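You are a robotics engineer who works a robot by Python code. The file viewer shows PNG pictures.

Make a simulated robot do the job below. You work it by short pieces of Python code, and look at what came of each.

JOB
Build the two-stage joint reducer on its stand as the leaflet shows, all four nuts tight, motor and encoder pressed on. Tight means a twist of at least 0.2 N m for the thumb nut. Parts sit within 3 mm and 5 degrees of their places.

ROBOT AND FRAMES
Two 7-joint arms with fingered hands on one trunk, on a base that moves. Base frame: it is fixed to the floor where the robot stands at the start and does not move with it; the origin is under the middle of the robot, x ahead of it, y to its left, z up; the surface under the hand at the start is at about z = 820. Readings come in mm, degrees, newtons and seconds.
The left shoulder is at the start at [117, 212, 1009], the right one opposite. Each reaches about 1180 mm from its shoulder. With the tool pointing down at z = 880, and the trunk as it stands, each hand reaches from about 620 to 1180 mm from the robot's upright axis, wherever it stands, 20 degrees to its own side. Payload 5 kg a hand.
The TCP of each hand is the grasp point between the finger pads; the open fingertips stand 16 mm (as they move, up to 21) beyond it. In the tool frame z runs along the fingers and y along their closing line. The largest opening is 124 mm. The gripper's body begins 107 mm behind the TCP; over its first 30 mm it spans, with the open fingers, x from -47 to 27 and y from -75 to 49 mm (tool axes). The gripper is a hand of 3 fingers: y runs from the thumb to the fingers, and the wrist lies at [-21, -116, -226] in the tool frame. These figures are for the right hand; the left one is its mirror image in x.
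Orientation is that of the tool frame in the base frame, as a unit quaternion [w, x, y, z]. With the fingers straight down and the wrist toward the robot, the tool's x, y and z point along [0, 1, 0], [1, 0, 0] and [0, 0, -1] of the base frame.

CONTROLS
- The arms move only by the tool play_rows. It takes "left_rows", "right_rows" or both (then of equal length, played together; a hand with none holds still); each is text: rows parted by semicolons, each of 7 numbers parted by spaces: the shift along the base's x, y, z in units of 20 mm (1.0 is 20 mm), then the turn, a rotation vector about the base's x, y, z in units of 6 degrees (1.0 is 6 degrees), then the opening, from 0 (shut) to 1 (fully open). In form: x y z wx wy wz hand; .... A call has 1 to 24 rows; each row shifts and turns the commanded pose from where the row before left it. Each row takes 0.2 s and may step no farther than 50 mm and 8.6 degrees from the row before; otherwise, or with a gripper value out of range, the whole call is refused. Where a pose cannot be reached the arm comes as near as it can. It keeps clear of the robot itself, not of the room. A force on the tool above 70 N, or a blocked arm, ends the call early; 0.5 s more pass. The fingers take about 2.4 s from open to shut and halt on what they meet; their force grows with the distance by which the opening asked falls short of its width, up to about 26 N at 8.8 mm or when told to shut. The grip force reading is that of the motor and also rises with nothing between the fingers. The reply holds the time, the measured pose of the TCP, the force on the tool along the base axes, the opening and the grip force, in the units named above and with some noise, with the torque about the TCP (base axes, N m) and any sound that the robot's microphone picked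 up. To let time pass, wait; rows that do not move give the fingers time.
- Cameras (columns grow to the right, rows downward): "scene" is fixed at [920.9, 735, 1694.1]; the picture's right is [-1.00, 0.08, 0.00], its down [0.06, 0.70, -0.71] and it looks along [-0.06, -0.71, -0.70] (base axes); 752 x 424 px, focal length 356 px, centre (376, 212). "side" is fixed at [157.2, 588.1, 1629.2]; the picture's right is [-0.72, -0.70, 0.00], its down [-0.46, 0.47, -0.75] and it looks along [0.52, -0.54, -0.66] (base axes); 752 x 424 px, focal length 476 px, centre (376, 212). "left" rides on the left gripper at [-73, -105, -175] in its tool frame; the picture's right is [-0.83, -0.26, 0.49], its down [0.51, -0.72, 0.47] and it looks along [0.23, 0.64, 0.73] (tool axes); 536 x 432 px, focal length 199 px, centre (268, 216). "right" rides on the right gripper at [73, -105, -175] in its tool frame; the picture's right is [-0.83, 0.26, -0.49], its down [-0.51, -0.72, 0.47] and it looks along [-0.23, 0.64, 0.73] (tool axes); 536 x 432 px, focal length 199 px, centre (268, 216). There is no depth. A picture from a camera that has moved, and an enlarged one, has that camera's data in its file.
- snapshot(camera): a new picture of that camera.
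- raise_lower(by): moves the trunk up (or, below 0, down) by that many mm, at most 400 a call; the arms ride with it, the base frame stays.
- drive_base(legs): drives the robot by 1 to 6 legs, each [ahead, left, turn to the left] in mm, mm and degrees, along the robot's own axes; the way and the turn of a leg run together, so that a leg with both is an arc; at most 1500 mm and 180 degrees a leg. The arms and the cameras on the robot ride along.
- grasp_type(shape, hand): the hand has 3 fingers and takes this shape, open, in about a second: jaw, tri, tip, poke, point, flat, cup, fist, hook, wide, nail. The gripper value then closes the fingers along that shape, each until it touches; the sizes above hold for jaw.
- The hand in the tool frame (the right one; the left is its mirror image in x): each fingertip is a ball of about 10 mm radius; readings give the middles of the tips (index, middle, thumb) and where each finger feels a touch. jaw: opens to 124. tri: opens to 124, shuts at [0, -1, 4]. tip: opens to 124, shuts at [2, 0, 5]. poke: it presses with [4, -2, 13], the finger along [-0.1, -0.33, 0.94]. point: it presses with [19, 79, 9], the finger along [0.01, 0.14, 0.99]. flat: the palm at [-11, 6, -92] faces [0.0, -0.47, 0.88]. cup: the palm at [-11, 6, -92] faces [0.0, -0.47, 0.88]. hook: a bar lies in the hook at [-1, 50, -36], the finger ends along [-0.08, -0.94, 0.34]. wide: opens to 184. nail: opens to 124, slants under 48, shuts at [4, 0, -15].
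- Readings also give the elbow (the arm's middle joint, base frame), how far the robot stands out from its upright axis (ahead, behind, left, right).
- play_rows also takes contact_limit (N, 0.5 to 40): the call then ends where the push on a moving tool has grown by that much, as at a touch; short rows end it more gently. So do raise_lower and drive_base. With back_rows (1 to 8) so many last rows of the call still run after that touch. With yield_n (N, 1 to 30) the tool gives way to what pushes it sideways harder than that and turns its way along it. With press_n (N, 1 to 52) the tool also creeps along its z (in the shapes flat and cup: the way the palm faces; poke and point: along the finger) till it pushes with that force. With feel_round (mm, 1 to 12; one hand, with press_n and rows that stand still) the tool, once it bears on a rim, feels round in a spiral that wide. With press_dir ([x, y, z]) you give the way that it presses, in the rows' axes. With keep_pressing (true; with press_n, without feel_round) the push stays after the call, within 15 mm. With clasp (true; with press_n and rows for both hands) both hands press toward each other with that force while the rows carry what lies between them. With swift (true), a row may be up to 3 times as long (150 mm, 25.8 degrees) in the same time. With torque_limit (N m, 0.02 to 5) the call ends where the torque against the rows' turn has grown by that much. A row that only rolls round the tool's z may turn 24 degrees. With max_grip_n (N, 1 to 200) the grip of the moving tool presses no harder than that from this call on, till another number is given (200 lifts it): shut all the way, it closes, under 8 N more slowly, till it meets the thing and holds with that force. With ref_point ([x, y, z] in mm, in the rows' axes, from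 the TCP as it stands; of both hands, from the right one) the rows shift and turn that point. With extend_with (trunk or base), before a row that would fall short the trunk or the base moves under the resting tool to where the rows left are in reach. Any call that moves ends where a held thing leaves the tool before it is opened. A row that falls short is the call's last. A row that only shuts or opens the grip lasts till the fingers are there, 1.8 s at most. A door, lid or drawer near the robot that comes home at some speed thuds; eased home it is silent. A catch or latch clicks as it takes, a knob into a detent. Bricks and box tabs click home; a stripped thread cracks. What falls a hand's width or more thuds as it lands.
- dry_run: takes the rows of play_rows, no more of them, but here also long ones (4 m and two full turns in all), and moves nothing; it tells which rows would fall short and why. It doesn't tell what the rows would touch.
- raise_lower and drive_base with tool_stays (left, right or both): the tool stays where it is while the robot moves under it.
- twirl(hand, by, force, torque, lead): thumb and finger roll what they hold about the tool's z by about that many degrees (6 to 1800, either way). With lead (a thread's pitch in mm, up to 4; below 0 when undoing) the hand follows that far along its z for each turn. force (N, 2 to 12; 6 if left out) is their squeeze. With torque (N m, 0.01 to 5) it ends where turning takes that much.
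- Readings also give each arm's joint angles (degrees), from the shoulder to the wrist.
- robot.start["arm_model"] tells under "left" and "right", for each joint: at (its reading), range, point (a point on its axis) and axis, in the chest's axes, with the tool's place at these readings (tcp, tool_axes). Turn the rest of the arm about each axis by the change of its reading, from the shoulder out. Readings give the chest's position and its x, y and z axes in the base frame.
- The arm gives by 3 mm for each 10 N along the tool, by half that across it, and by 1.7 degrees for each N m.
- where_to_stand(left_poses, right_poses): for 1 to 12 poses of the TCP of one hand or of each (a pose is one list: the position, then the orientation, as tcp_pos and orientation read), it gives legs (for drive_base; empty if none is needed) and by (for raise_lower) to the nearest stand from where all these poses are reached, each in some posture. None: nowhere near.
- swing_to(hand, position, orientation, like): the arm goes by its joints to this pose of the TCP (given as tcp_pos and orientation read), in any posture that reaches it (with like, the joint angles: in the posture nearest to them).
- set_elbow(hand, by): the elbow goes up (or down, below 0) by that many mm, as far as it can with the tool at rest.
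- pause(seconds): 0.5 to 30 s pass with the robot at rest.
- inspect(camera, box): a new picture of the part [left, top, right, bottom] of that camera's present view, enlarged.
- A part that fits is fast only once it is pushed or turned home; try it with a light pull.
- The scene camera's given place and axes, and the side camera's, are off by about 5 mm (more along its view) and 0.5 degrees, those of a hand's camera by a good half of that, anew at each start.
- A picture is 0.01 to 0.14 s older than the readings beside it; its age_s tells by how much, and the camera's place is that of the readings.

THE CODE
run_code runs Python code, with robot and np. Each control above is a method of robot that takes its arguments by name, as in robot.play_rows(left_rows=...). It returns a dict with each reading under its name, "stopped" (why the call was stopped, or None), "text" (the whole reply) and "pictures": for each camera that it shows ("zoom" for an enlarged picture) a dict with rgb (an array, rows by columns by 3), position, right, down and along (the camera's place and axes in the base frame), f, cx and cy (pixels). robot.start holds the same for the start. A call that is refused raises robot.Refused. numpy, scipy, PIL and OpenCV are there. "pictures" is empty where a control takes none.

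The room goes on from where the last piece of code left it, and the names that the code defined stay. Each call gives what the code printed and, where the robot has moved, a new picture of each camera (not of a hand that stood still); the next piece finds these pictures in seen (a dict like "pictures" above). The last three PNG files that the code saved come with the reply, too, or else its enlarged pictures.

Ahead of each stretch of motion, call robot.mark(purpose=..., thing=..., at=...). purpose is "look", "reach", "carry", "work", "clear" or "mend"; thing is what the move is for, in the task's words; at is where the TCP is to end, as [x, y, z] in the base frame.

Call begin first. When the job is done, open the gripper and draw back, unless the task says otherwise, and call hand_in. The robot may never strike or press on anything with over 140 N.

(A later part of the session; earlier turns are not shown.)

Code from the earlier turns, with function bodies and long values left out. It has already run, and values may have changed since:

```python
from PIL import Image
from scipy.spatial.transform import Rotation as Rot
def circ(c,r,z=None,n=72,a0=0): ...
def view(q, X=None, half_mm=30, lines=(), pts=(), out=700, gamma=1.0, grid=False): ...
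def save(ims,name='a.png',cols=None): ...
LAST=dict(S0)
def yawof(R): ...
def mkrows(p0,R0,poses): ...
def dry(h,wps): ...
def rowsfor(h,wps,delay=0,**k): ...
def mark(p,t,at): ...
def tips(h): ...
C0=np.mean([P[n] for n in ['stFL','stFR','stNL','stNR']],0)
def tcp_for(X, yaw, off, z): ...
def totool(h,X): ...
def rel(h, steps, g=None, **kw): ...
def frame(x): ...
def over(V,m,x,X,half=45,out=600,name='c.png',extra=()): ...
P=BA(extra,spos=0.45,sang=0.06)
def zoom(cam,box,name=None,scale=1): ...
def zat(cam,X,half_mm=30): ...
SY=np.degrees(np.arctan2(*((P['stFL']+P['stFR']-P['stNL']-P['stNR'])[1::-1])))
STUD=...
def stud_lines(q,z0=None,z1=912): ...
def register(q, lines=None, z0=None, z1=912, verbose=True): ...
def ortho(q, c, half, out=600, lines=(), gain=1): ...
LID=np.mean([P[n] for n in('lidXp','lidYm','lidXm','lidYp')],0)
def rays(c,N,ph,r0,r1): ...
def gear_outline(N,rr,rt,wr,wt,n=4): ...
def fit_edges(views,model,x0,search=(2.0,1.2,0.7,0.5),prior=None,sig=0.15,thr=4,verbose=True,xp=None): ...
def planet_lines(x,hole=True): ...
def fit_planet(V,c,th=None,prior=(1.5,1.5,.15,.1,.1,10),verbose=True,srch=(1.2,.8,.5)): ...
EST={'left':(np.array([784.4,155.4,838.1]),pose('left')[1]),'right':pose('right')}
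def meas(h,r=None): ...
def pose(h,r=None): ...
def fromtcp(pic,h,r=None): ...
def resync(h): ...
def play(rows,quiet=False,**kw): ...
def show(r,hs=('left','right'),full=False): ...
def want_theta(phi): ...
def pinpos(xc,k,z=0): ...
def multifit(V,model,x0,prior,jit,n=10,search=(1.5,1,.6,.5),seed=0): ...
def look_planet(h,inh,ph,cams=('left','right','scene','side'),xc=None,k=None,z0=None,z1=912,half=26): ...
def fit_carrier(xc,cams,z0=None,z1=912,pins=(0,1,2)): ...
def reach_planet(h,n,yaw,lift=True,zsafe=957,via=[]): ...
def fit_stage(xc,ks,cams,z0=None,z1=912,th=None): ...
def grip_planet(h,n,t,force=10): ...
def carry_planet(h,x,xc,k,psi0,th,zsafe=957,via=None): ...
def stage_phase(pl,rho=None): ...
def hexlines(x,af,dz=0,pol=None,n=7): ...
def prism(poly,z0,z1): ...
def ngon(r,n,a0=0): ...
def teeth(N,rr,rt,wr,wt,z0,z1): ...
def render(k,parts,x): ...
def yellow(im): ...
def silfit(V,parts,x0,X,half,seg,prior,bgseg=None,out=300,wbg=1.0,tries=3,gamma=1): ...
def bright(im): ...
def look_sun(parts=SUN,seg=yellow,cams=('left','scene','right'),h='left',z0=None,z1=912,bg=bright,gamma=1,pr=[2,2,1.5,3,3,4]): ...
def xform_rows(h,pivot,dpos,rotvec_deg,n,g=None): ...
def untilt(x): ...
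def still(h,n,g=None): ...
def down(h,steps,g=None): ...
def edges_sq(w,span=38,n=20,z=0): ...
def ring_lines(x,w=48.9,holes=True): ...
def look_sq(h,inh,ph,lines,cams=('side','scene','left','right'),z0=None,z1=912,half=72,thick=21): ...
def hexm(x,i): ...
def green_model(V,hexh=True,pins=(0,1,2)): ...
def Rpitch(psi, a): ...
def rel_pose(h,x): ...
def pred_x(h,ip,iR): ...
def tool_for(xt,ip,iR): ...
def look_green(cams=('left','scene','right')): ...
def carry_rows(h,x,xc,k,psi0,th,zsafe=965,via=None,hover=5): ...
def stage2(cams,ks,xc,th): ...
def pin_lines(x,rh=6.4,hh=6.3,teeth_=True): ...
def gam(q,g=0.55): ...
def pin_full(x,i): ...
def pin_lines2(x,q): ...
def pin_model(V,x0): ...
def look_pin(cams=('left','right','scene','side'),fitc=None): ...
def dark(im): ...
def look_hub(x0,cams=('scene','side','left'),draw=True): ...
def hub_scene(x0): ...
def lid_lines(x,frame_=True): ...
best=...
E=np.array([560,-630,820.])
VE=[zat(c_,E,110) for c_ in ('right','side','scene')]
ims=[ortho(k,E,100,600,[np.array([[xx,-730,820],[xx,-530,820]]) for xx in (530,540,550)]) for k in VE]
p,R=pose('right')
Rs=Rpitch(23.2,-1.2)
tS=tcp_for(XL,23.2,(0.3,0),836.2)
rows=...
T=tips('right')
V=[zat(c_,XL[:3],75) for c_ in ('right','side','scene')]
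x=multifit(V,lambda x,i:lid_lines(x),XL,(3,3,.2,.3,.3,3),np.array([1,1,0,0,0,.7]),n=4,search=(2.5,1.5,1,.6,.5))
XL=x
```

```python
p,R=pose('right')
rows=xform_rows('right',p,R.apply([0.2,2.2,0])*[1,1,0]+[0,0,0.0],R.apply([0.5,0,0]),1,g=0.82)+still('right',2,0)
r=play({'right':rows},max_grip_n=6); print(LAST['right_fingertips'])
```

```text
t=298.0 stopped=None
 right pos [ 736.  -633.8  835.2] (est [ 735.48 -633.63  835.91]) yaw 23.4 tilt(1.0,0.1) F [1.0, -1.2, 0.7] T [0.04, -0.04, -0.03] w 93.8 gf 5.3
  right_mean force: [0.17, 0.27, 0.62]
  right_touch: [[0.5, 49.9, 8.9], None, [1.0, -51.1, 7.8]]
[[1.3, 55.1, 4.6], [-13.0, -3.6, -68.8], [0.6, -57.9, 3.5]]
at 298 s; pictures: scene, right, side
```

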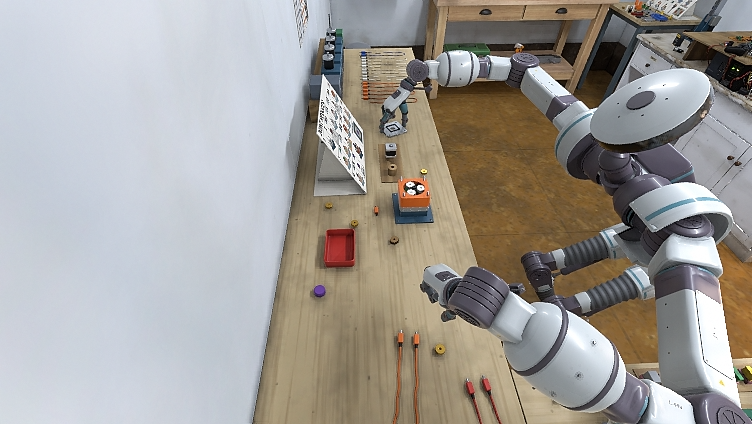

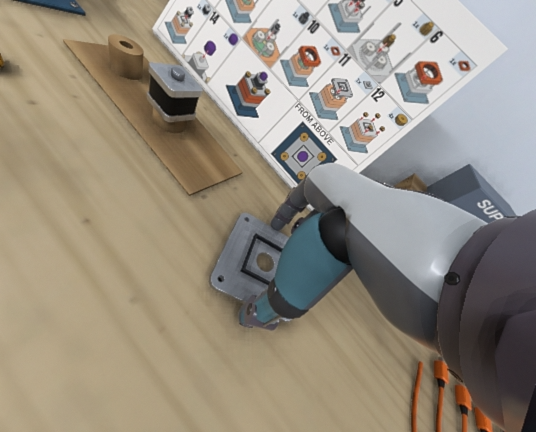

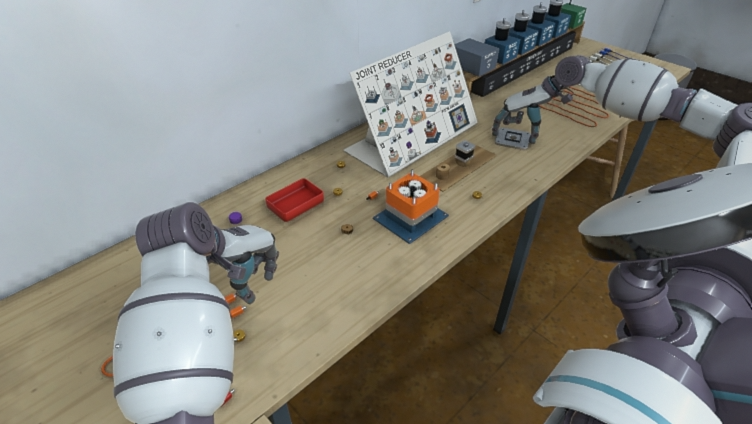

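```python
p,R=pose('right'); Re=Rot.from_euler('z',-2-23.4,degrees=True)*R; tE=np.array([579.5,-633,p[2]-0.8])
mark('carry','lid',tE)
rows=rowsfor('right',[(p+[-12,0,-0.8],Rot.from_euler('z',-2,degrees=True)*R),(tE,Re)],rad=5,vmax=15,acc=5,vend=3); print(len(rows))
r=play({'right':rows}); print(LAST['right_fingertips']); print(tips('right'))
p,R=pose('right'); X=np.array([*p[:2],827.5])
V=[zat(c_,X,75) for c_ in ('right','side','scene')]
best=None
for yw in (-2,1,4,8):
    x=multifit(V,lambda x,i:lid_lines(x),[*X,0,0,yw],(3,3,.2,.3,.3,3),np.array([1.5,1.5,0,0,0,.7]),n=3,search=(2.5,1.5,1,.6,.5))
    if best is None or fit_edges.inl>best[0]: best=(fit_edges.inl,x)
XL=best[1]; print('seen',totool('right',XL[:3]),XL); over(V,lambda x,i:lid_lines(x),XL,X,80)
```

```text
13
t=301.0 stopped=None
 right pos [ 579.5 -632.9  837.4] (est [ 579.5  -632.97  835.91]) yaw -1.9 tilt(1.1,-0.1) F [1.1, 1.0, 3.5] T [0.03, -0.1, -0.04] w 90.8 gf 5.4
  right_touch: [[0.8, 49.9, 9.5], None, [-0.1, -47.6, 8.5]]
[[0.1, 54.7, 5.1], [-12.1, -4.2, -67.6], [0.1, -56.1, 3.9]]
[[ 634.25 -634.78  831.73]
 [ 573.76 -644.76  903.46]
 [ 523.51 -630.92  831.08]]
fit [ 579.43 -632.84  827.63    0.02   -0.02   -2.25] inliers 393
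fit [ 579.44 -632.84  827.63    0.02   -0.02   -2.25] inliers 392
fit [ 580.06 -632.52  827.72   -0.57    0.04   -0.98] inliers 271
fit [ 579.45 -632.91  827.72    0.02    0.31    8.76] inliers 124
seen [ 0.14 -0.21  8.29] [ 579.44 -632.84  827.63    0.02   -0.02   -2.25]
at 301 s; pictures: scene, right, side, c.png
```

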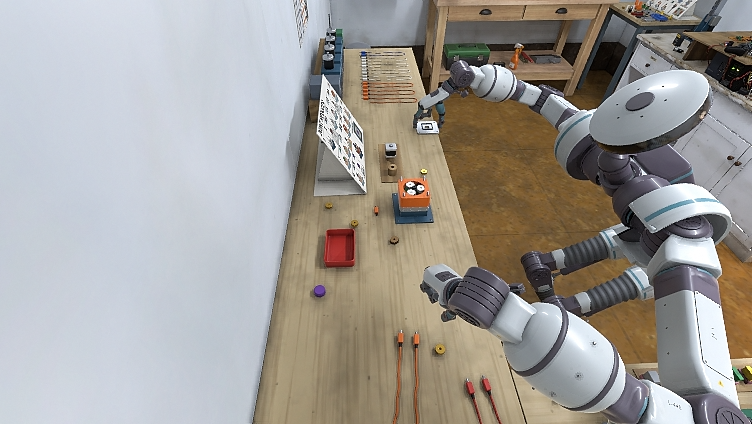

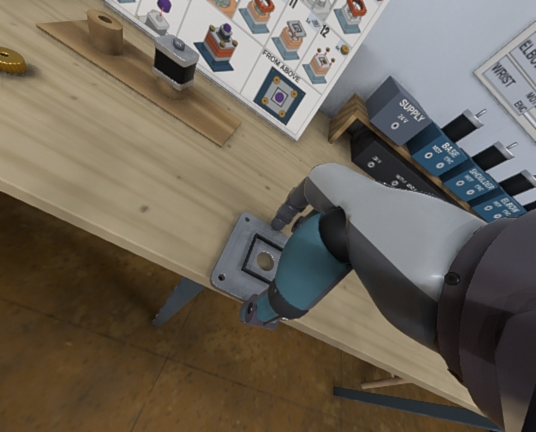

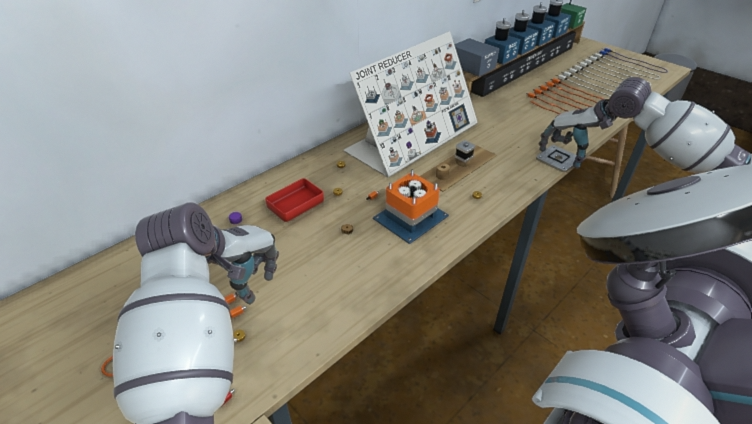

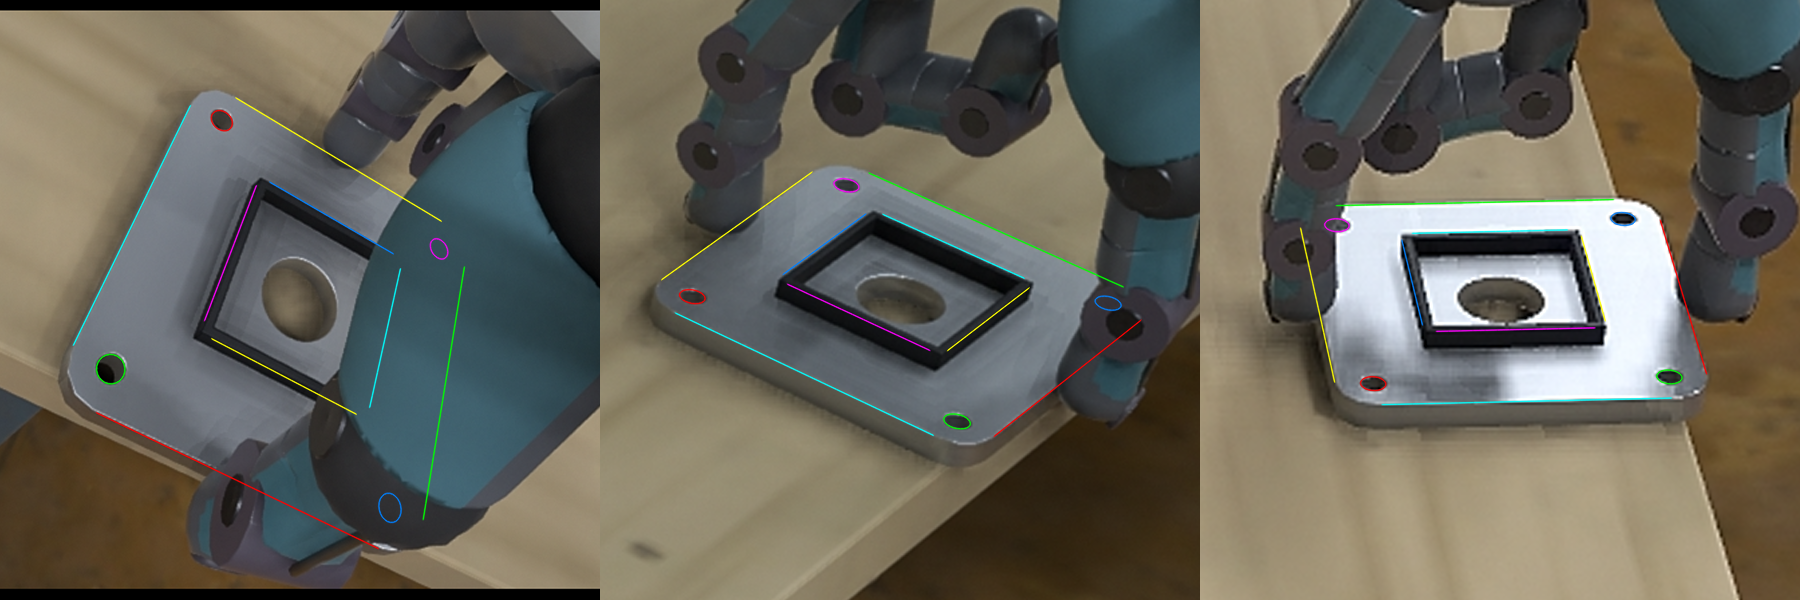

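```python
p,R=pose('right'); p=p-[0,0,0.6]; EST['right']=(p,R); mark('reach','lid',p-[0,0,5])
piv=p+R.apply([0,62,14])
rows=[[0,0,0,0,0,0,0.845]]+xform_rows('right',piv,[0.8,0,-0.4],R.apply([-3.0,0,0]),2,g=0.845)+down('right',[0.6,0.6,0.5,0.5,0.5,0.5],g=0.845)
r=play({'right':rows[:3]},quiet=True)
r=play({'right':rows[3:]},contact_limit=1.2); print(LAST['right_fingertips']); T=tips('right'); print(T)
ims=[]
for X in (T[0],T[2]):
    for c_ in ('side','scene'):
        k=zat(c_,X,35); ims.append(view(k,X-[0,0,2],30,[circ([t_[0],t_[1],820],5) for t_ in T[[0,2]]],out=500,gamma=.7)[0])
save(ims,'c.png',2)
```

```text
t=304.5 stopped=None
 right pos [ 580.3 -632.8  829.4] (est [ 580.16 -633.05  828.93]) yaw -2.1 tilt(3.7,-0.2) F [-0.4, -0.1, 0.7] T [0.0, -0.05, 0.0] w 104.2 gf 0.2
  right_touch: [[-0.1, 61.9, 12.9], None, None]
[[0.3, 61.7, 4.6], [-12.6, -3.1, -56.5], [0.4, -63.1, 4.2]]
[[ 642.   -634.99  828.41]
 [ 572.89 -645.3   885.12]
 [ 517.53 -630.38  820.57]]
at 305 s; pictures: scene, right, side, c.png
```

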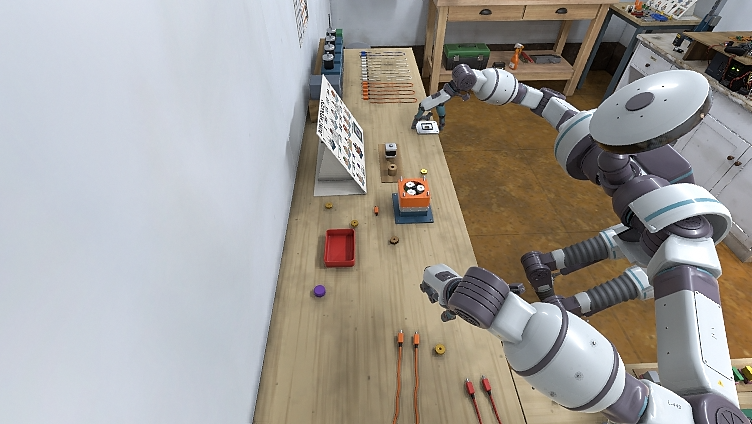

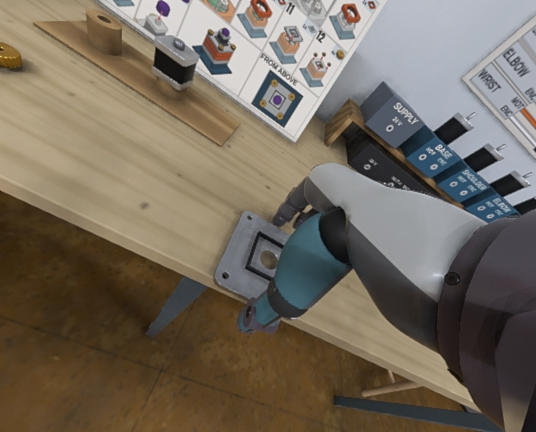

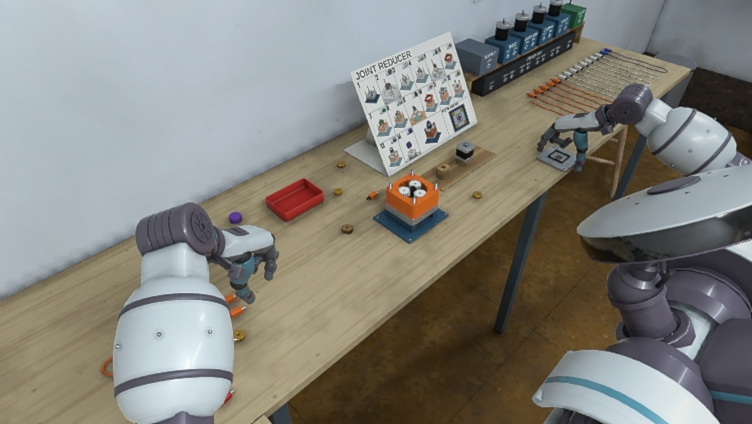

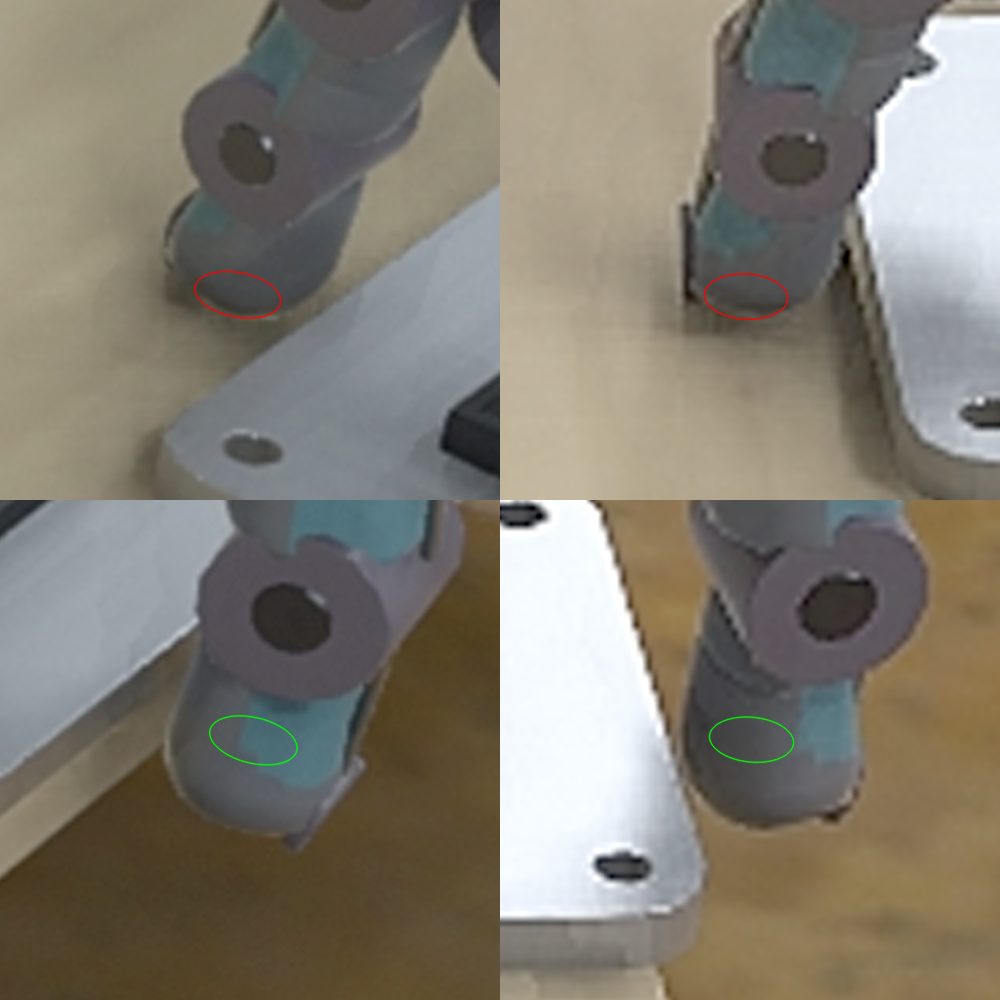

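```python
p,R=pose('right'); piv=p+R.apply([0,62,13])
rows=xform_rows('right',piv,[-0.3,0,0.1],R.apply([0.5,0,0]),1,g=0.82)+still('right',2,0)
r=play({'right':rows},max_grip_n=14); print(LAST['right_fingertips'])
if r['right_finger_force']>9:
    r=rel('right',[(0,0,1,0,0),(0,0,2,0,0),(0,0,2.5,0,0),(0,0,2.5,0,0),(0,0,0,0,0),(0,0,0,0,0)]); print(LAST['right_fingertips'])
p,R=pose('right'); X=np.array([*XL[:2],XL[2]+p[2]-829.3])
V=[zat(c_,X,75) for c_ in ('right','side','scene')]
x=multifit(V,lambda x,i:lid_lines(x),[*X,0,0,-2],(3,3,3,3,3,3),np.array([1,1,1.5,1.5,1.5,1]),n=10,search=(2.5,1.5,1,.6,.5))
print('seen',totool('right',x[:3])); over(V,lambda x,i:lid_lines(x),x,X,80)
```

```text
t=305.8 stopped=None
 right pos [ 580.3 -632.7  831.2] (est [ 580.07 -632.93  830.14]) yaw -2.1 tilt(3.6,-0.1) F [0.6, 0.4, 1.9] T [0.0, -0.12, 0.0] w 101.5 gf 14.6
  right_mean force: [0.74, 0.21, 3.09]
  right_touch: [[1.2, 53.4, 8.4], None, [0.1, -47.6, 5.4]]
[[0.0, 57.0, 5.8], [-13.0, -5.5, -69.0], [0.3, -55.7, 4.8]]
t=307.2 stopped=None
 right pos [ 580.4 -631.8  837. ] (est [ 580.18 -632.53  837.74]) yaw -2.2 tilt(3.3,-0.1) F [-0.1, 0.9, -2.9] T [-0.03, 0.0, -0.02] w 101.3 gf 13.9
  right_mean force: [0.27, -0.24, -2.21]
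  right_touch: [[0.5, 49.2, 5.9], None, [-0.1, -48.8, 4.3]]
[[-0.4, 56.6, 6.5], [-12.6, -4.4, -71.0], [-0.5, -57.1, 5.0]]
fit [ 578.3  -633.53  832.82   -0.07   -1.     -2.03] inliers 308
seen [-1.07 -2.14  4.8 ]
at 307 s; pictures: scene, right, side, c.png
```

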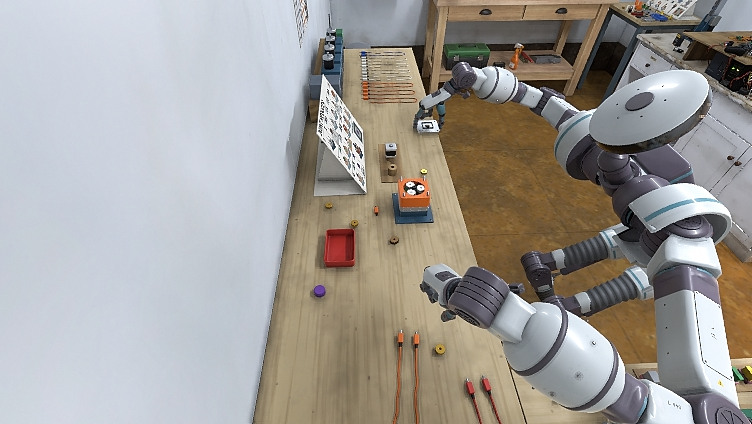

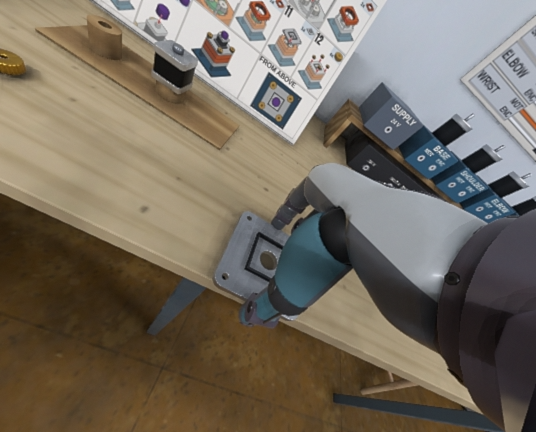

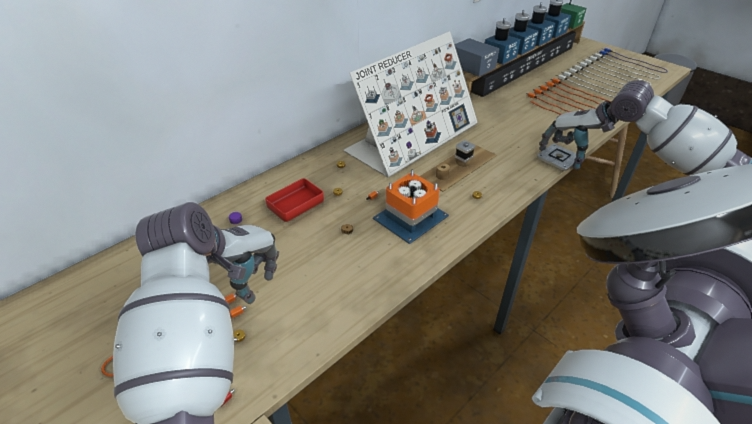

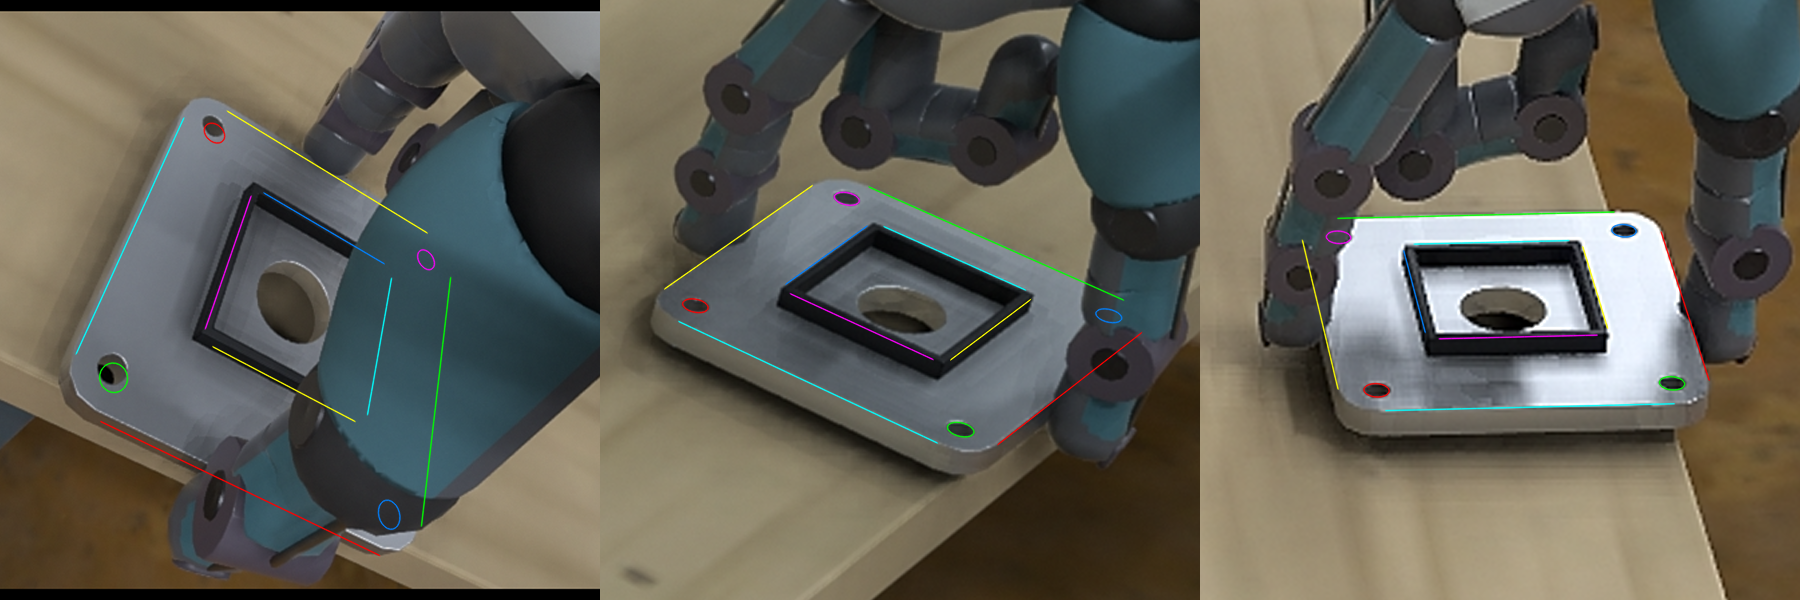

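```python
p,R=pose('right'); ip=totool('right',x[:3])+[0.2,0.7,0]; iR=R.inv()*frame(x)
xt=np.array([*C0[:2],930+5+8,0,0,SY]); tp,tR_=tool_for(xt,ip,iR); print(tp,yawof(tR_),np.degrees(tR_.apply([0,0,1])[:2]))
mark('carry','lid',tp-[0,0,21])
rows=rowsfor('right',[(p+[4,0,28],None),([685,-290,958],tR_),([tp[0],tp[1]-20,960],tR_),(tp,tR_)],rad=30,vend=3,vmax=32,acc=7)+still('right',2)
print(len(rows))
r=play({'right':rows})
def look_lid(z0=917,z1=927,cams=('side','scene','left','right')):
    x0=pred_x('right',ip,iR)
    V=[register(zat(c_,x0[:3]-[0,0,10],85),z0=z0,z1=z1) if c_ in('left','right') else zat(c_,x0[:3]-[0,0,5],70) for c_ in cams]
    x=multifit(V,lambda x,i:lid_lines(x),x0,(3,3,3,3,3,3),np.array([1,1,1,.7,1.5,.5]),n=6,search=(2.5,1.5,1,.6,.5))
    bot=x[:3]+frame(x).apply([0,0,-8]); print('bottom',bot,'to axis',C0[:2]-bot[:2],'dyaw',SY-x[5],'in hand',totool('right',x[:3]))
    over(V,lambda x,i:lid_lines(x)+stud_lines(V[i],z0,928),x,x[:3]-[0,0,10],72); return x,V,bot
x,V,bot=look_lid()
```

```text
[ 724.28 -129.39  947.86] -2.00202002198556 [ 3.32 -1.16]
24
t=312.5 stopped=None
 right pos [ 722.5 -130.2  947.7] (est [ 723.66 -129.67  947.8 ]) yaw -1.9 tilt(3.1,-1.0) F [-0.3, 0.3, -1.6] T [-0.02, -0.01, 0.01] w 98.0 gf 13.6
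  right_mean force: [0.36, 0.05, -2.39]
  right_touch: [[-0.1, 49.0, 5.4], None, [1.2, -49.2, 5.2]]
reg left [-0.76 -0.18  0.  ]
reg right [0.56 0.1  0.  ]
fit [ 723.68 -130.39  943.88    0.49   -1.82   -2.39] inliers 427
bottom [ 723.62 -130.14  935.88] to axis [-0.52 -0.17] dyaw 0.4355528945297864 in hand [-0.65 -0.17  3.93]
at 312 s; pictures: scene, right, side, c.png
```

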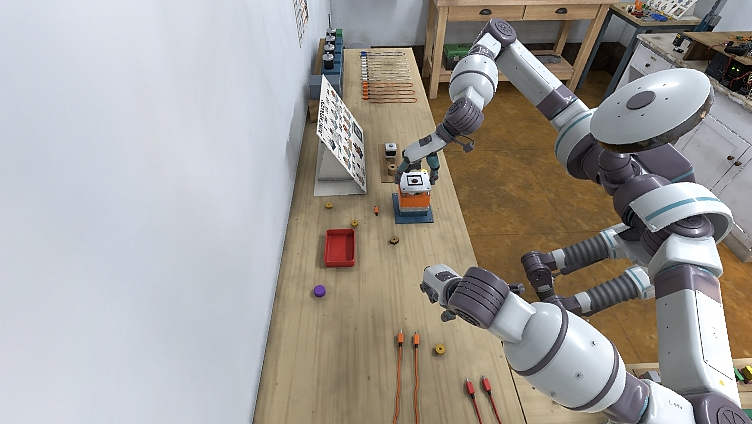

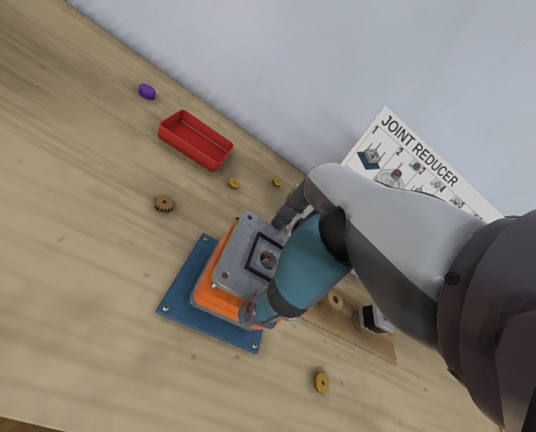

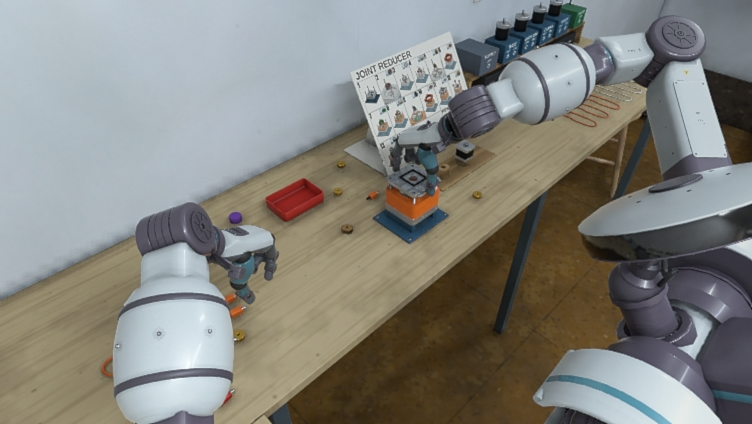

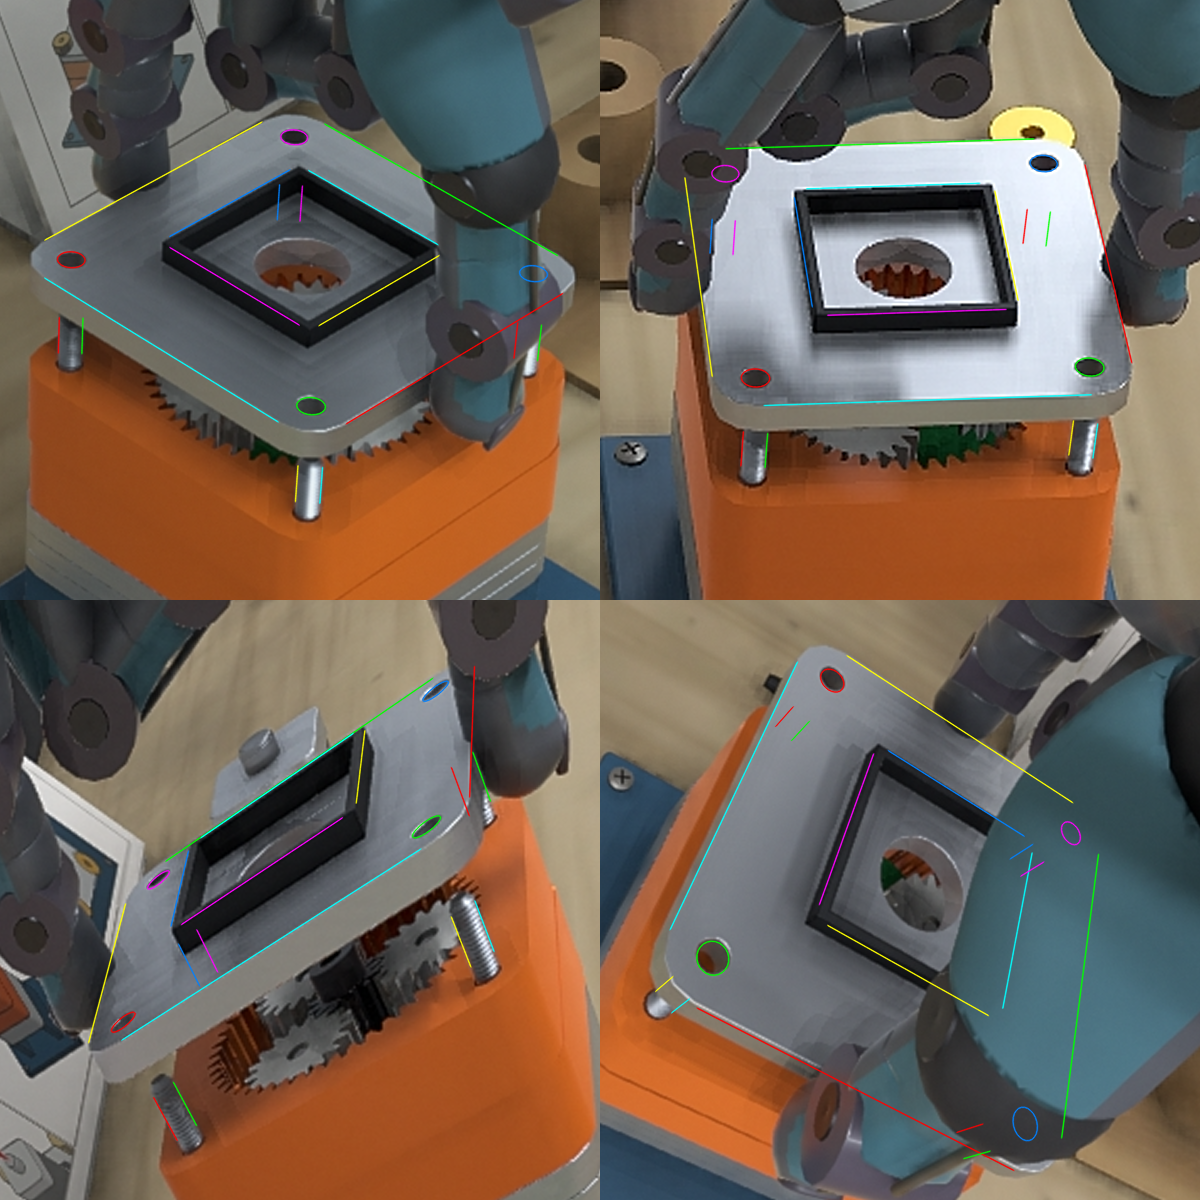

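```python
rows=xform_rows('right',bot,[-0.9,-0.4,-3.5],untilt(x)+[0,0,0.4],3)+down('right',[0.1])
r=play({'right':rows},contact_limit=4)
ip,iR=totool('right',x[:3]*0+pose('right')[0]+pose('right')[1].apply([-0.65,-0.17,3.93])),meas('right')[1].inv()*frame([0,0,0,0,0,SY])
x,V,bot=look_lid()
```

```text
t=313.7 stopped=None
 right pos [ 724.2 -131.4  942.8] (est [ 723.19 -130.29  943.7 ]) yaw -1.3 tilt(3.4,-3.0) F [0.3, -0.3, -2.6] T [-0.02, 0.03, -0.04] w 98.3 gf 14.0
  right_touch: [[0.2, 49.0, 5.6], None, [1.0, -49.1, 5.3]]
reg left [-0.68 -0.07  0.  ]
reg right [0.6  0.51 0.  ]
fit [ 723.46 -130.55  939.44    0.16    0.59   -1.47] inliers 384
bottom [ 723.44 -130.63  931.45] to axis [-0.35  0.33] dyaw -0.48310472577287045 in hand [-0.03  0.01  4.27]
at 314 s; pictures: scene, right, side, c.png
```

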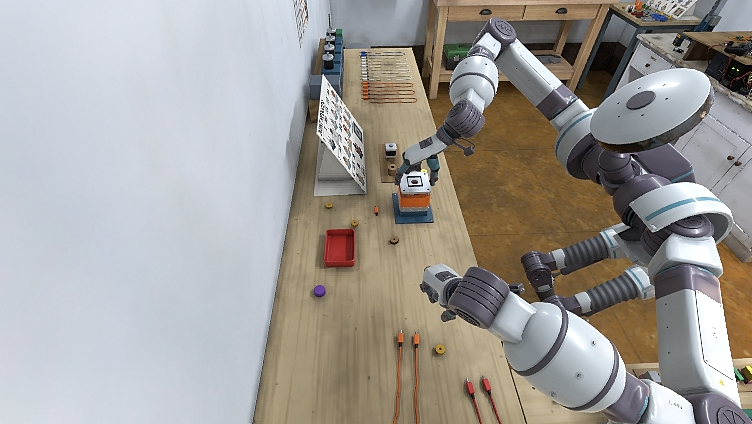

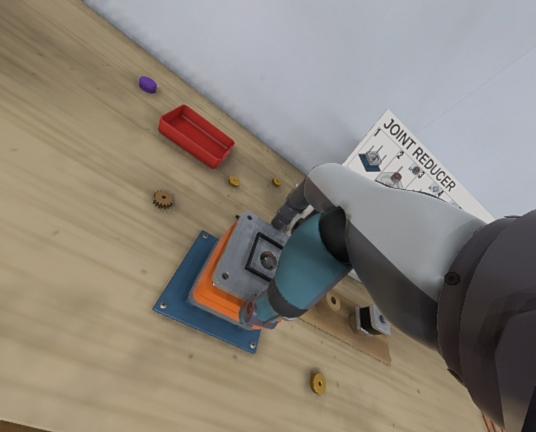

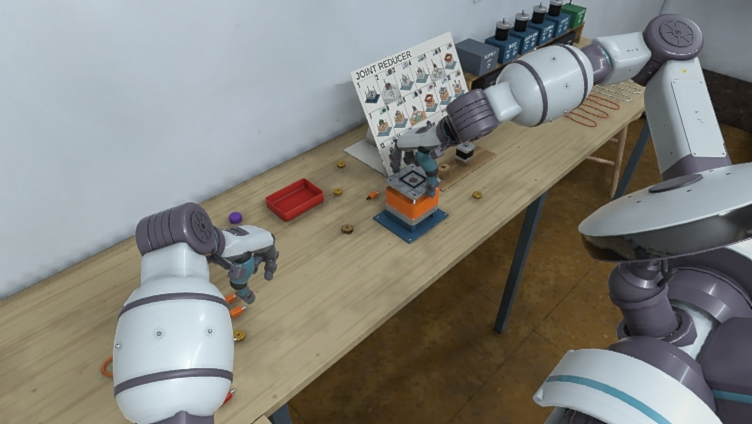

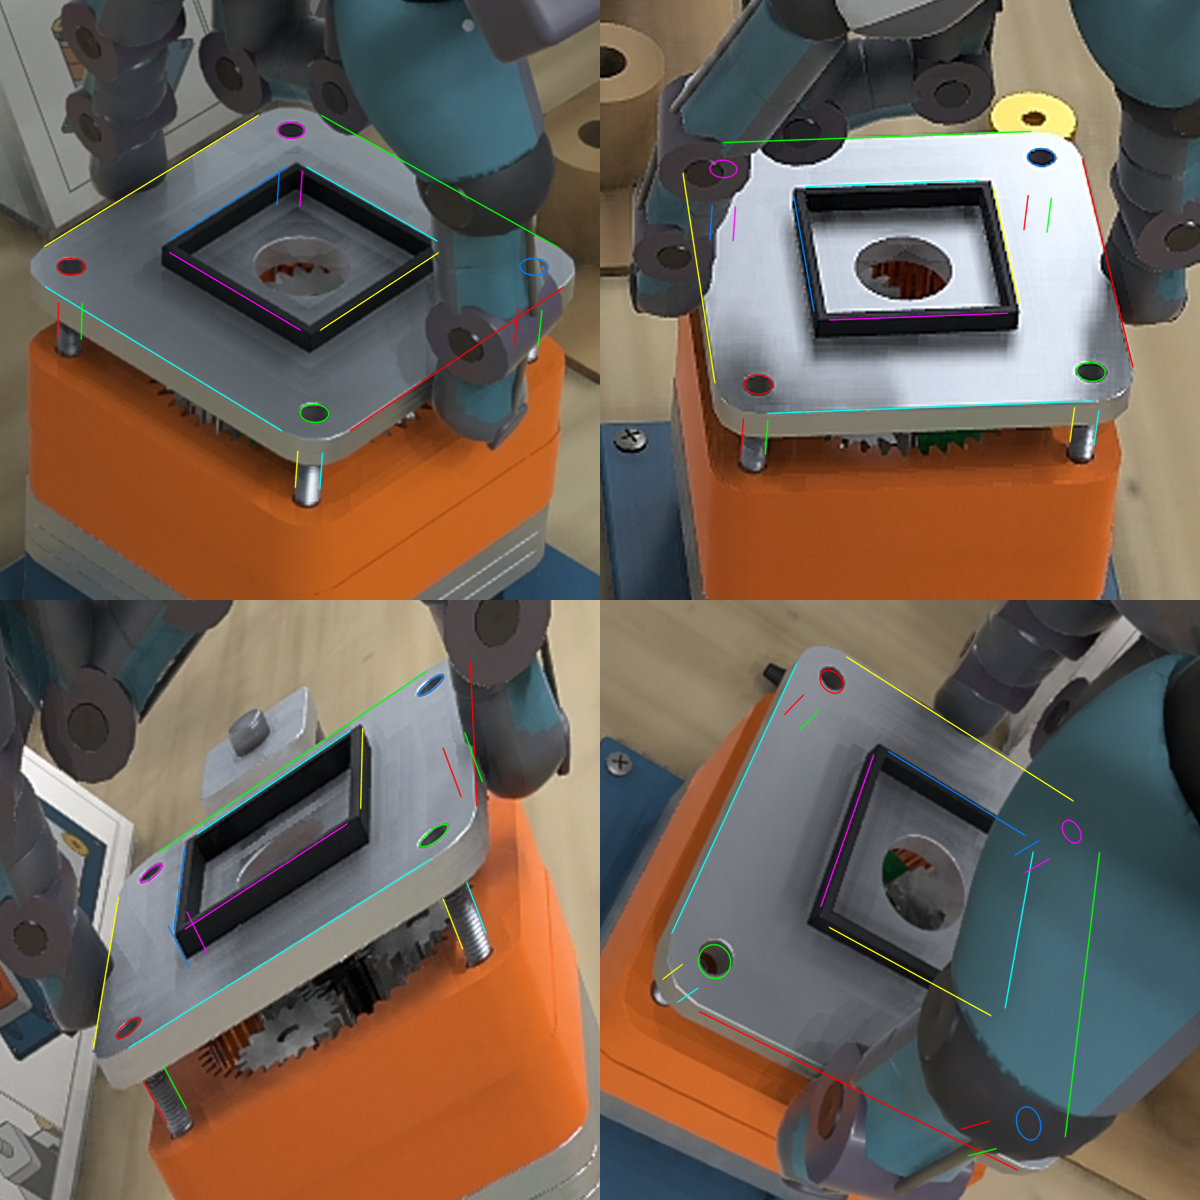

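```python
rows=xform_rows('right',bot,[-0.3,0.3,-0.8],untilt(x)*.6+[0,0,-0.4],1)+down('right',[1,1.2,1.5,2,3,3,2.5,1.5,1,0.8])
r=play({'right':rows},contact_limit=5)
x,V,bot=look_lid(z0=924,z1=928.5)
```

```text
t=316.2 stopped=None
 right pos [ 725.8 -129.9  924.9] (est [ 723.9  -130.01  925.23]) yaw -1.8 tilt(3.8,-2.5) F [-0.1, 0.4, -0.7] T [-0.03, 0.08, 0.0] w 98.4 gf 14.5
  right_touch: [[0.0, 48.8, 5.8], None, [-0.1, -49.4, 4.9]]
reg left [-0.73 -0.21  0.  ]
reg right [-0.32  0.01 -0.  ]
fit [ 723.67 -130.78  921.24    0.03   -0.16   -1.8 ] inliers 373
bottom [ 723.67 -130.76  913.24] to axis [-0.58  0.45] dyaw -0.14716244602280604 in hand [-0.61 -0.47  3.99]
at 316 s; pictures: scene, right, side, c.png
```

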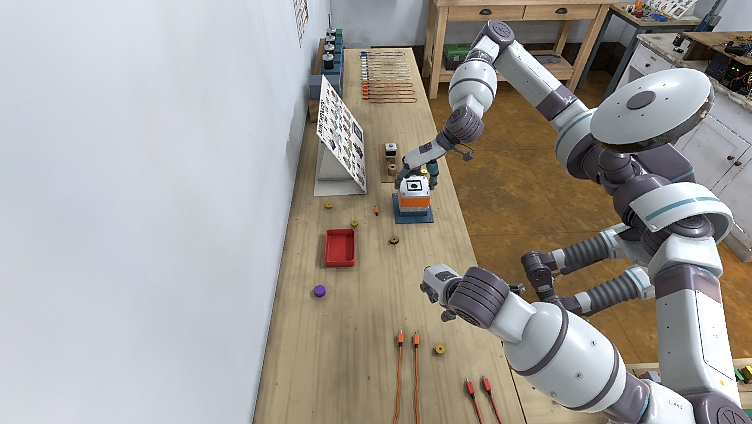

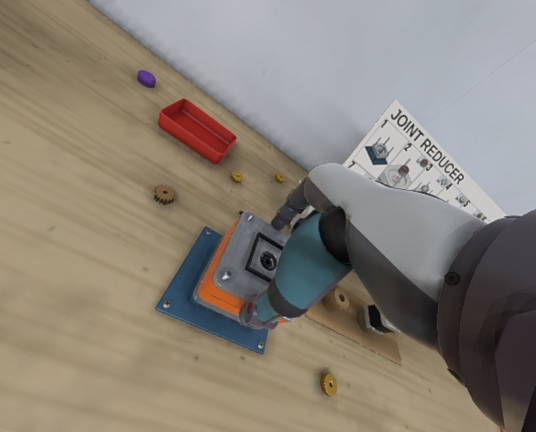

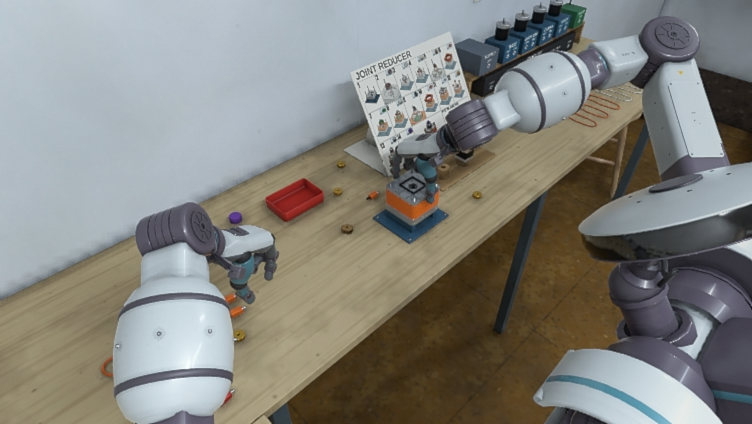

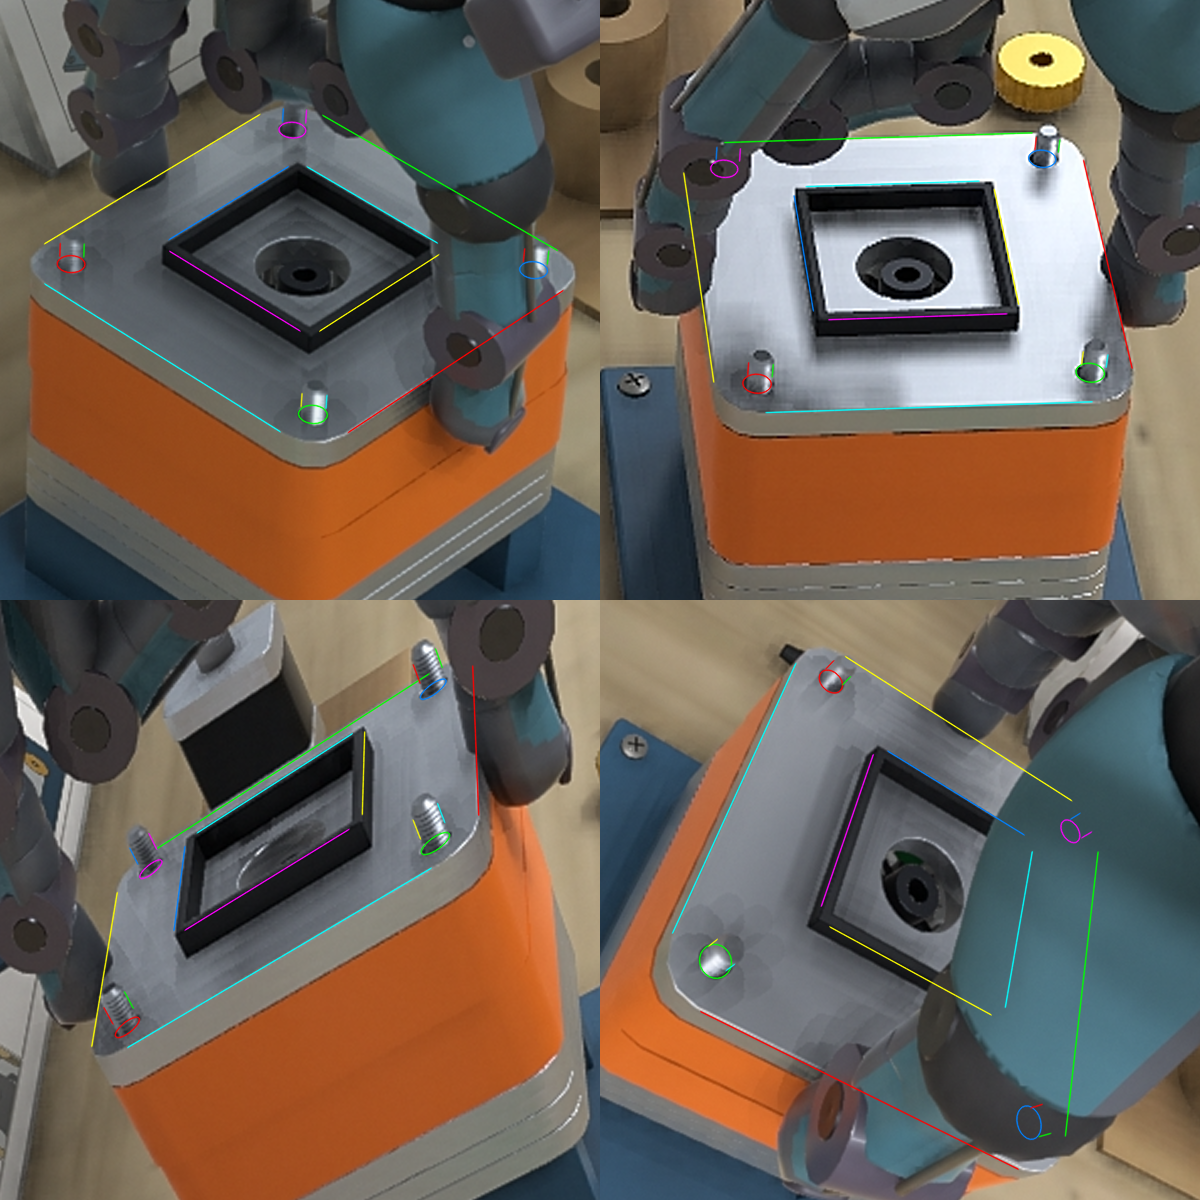

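```python
XLID=x.copy()
ims=[]
for n,c_ in (('nut4','right'),('nut4','side'),('nut4','scene'),('nut1','left'),('nut1','scene'),('nut1','side'),('nut2','side'),('nut3','side')):
    k=zat(c_,P[n]-[0,0,6],24); ims.append(view(k,P[n]-[0,0,6],22,[circ(P[n],12)],out=450,gamma=.8)[0])
save(ims,'a.png',4)
zoom('side',[350,30,482,180],'b.png',2.2)
print({n:P[n] for n in ('nut1','nut2','nut3','nut4','motor','enc')},STUD)
```

```text
{'nut1': array([731.21, 379.49, 832.94]), 'nut2': array([1013.11, -157.29,  832.94]), 'nut3': array([926.84, -65.05, 832.94]), 'nut4': array([ 649.32, -315.47,  832.94]), 'motor': array([ 768.7 , -416.58,  889.71]), 'enc': array([1033.8 ,  186.25,  833.98])} {'FL': array([763.4 , -92.65]), 'FR': array([ 760.74, -170.61]), 'NL': array([685.44, -90.  ]), 'NR': array([ 682.79, -167.95])}
at 316 s; pictures: a.png, b.png
```

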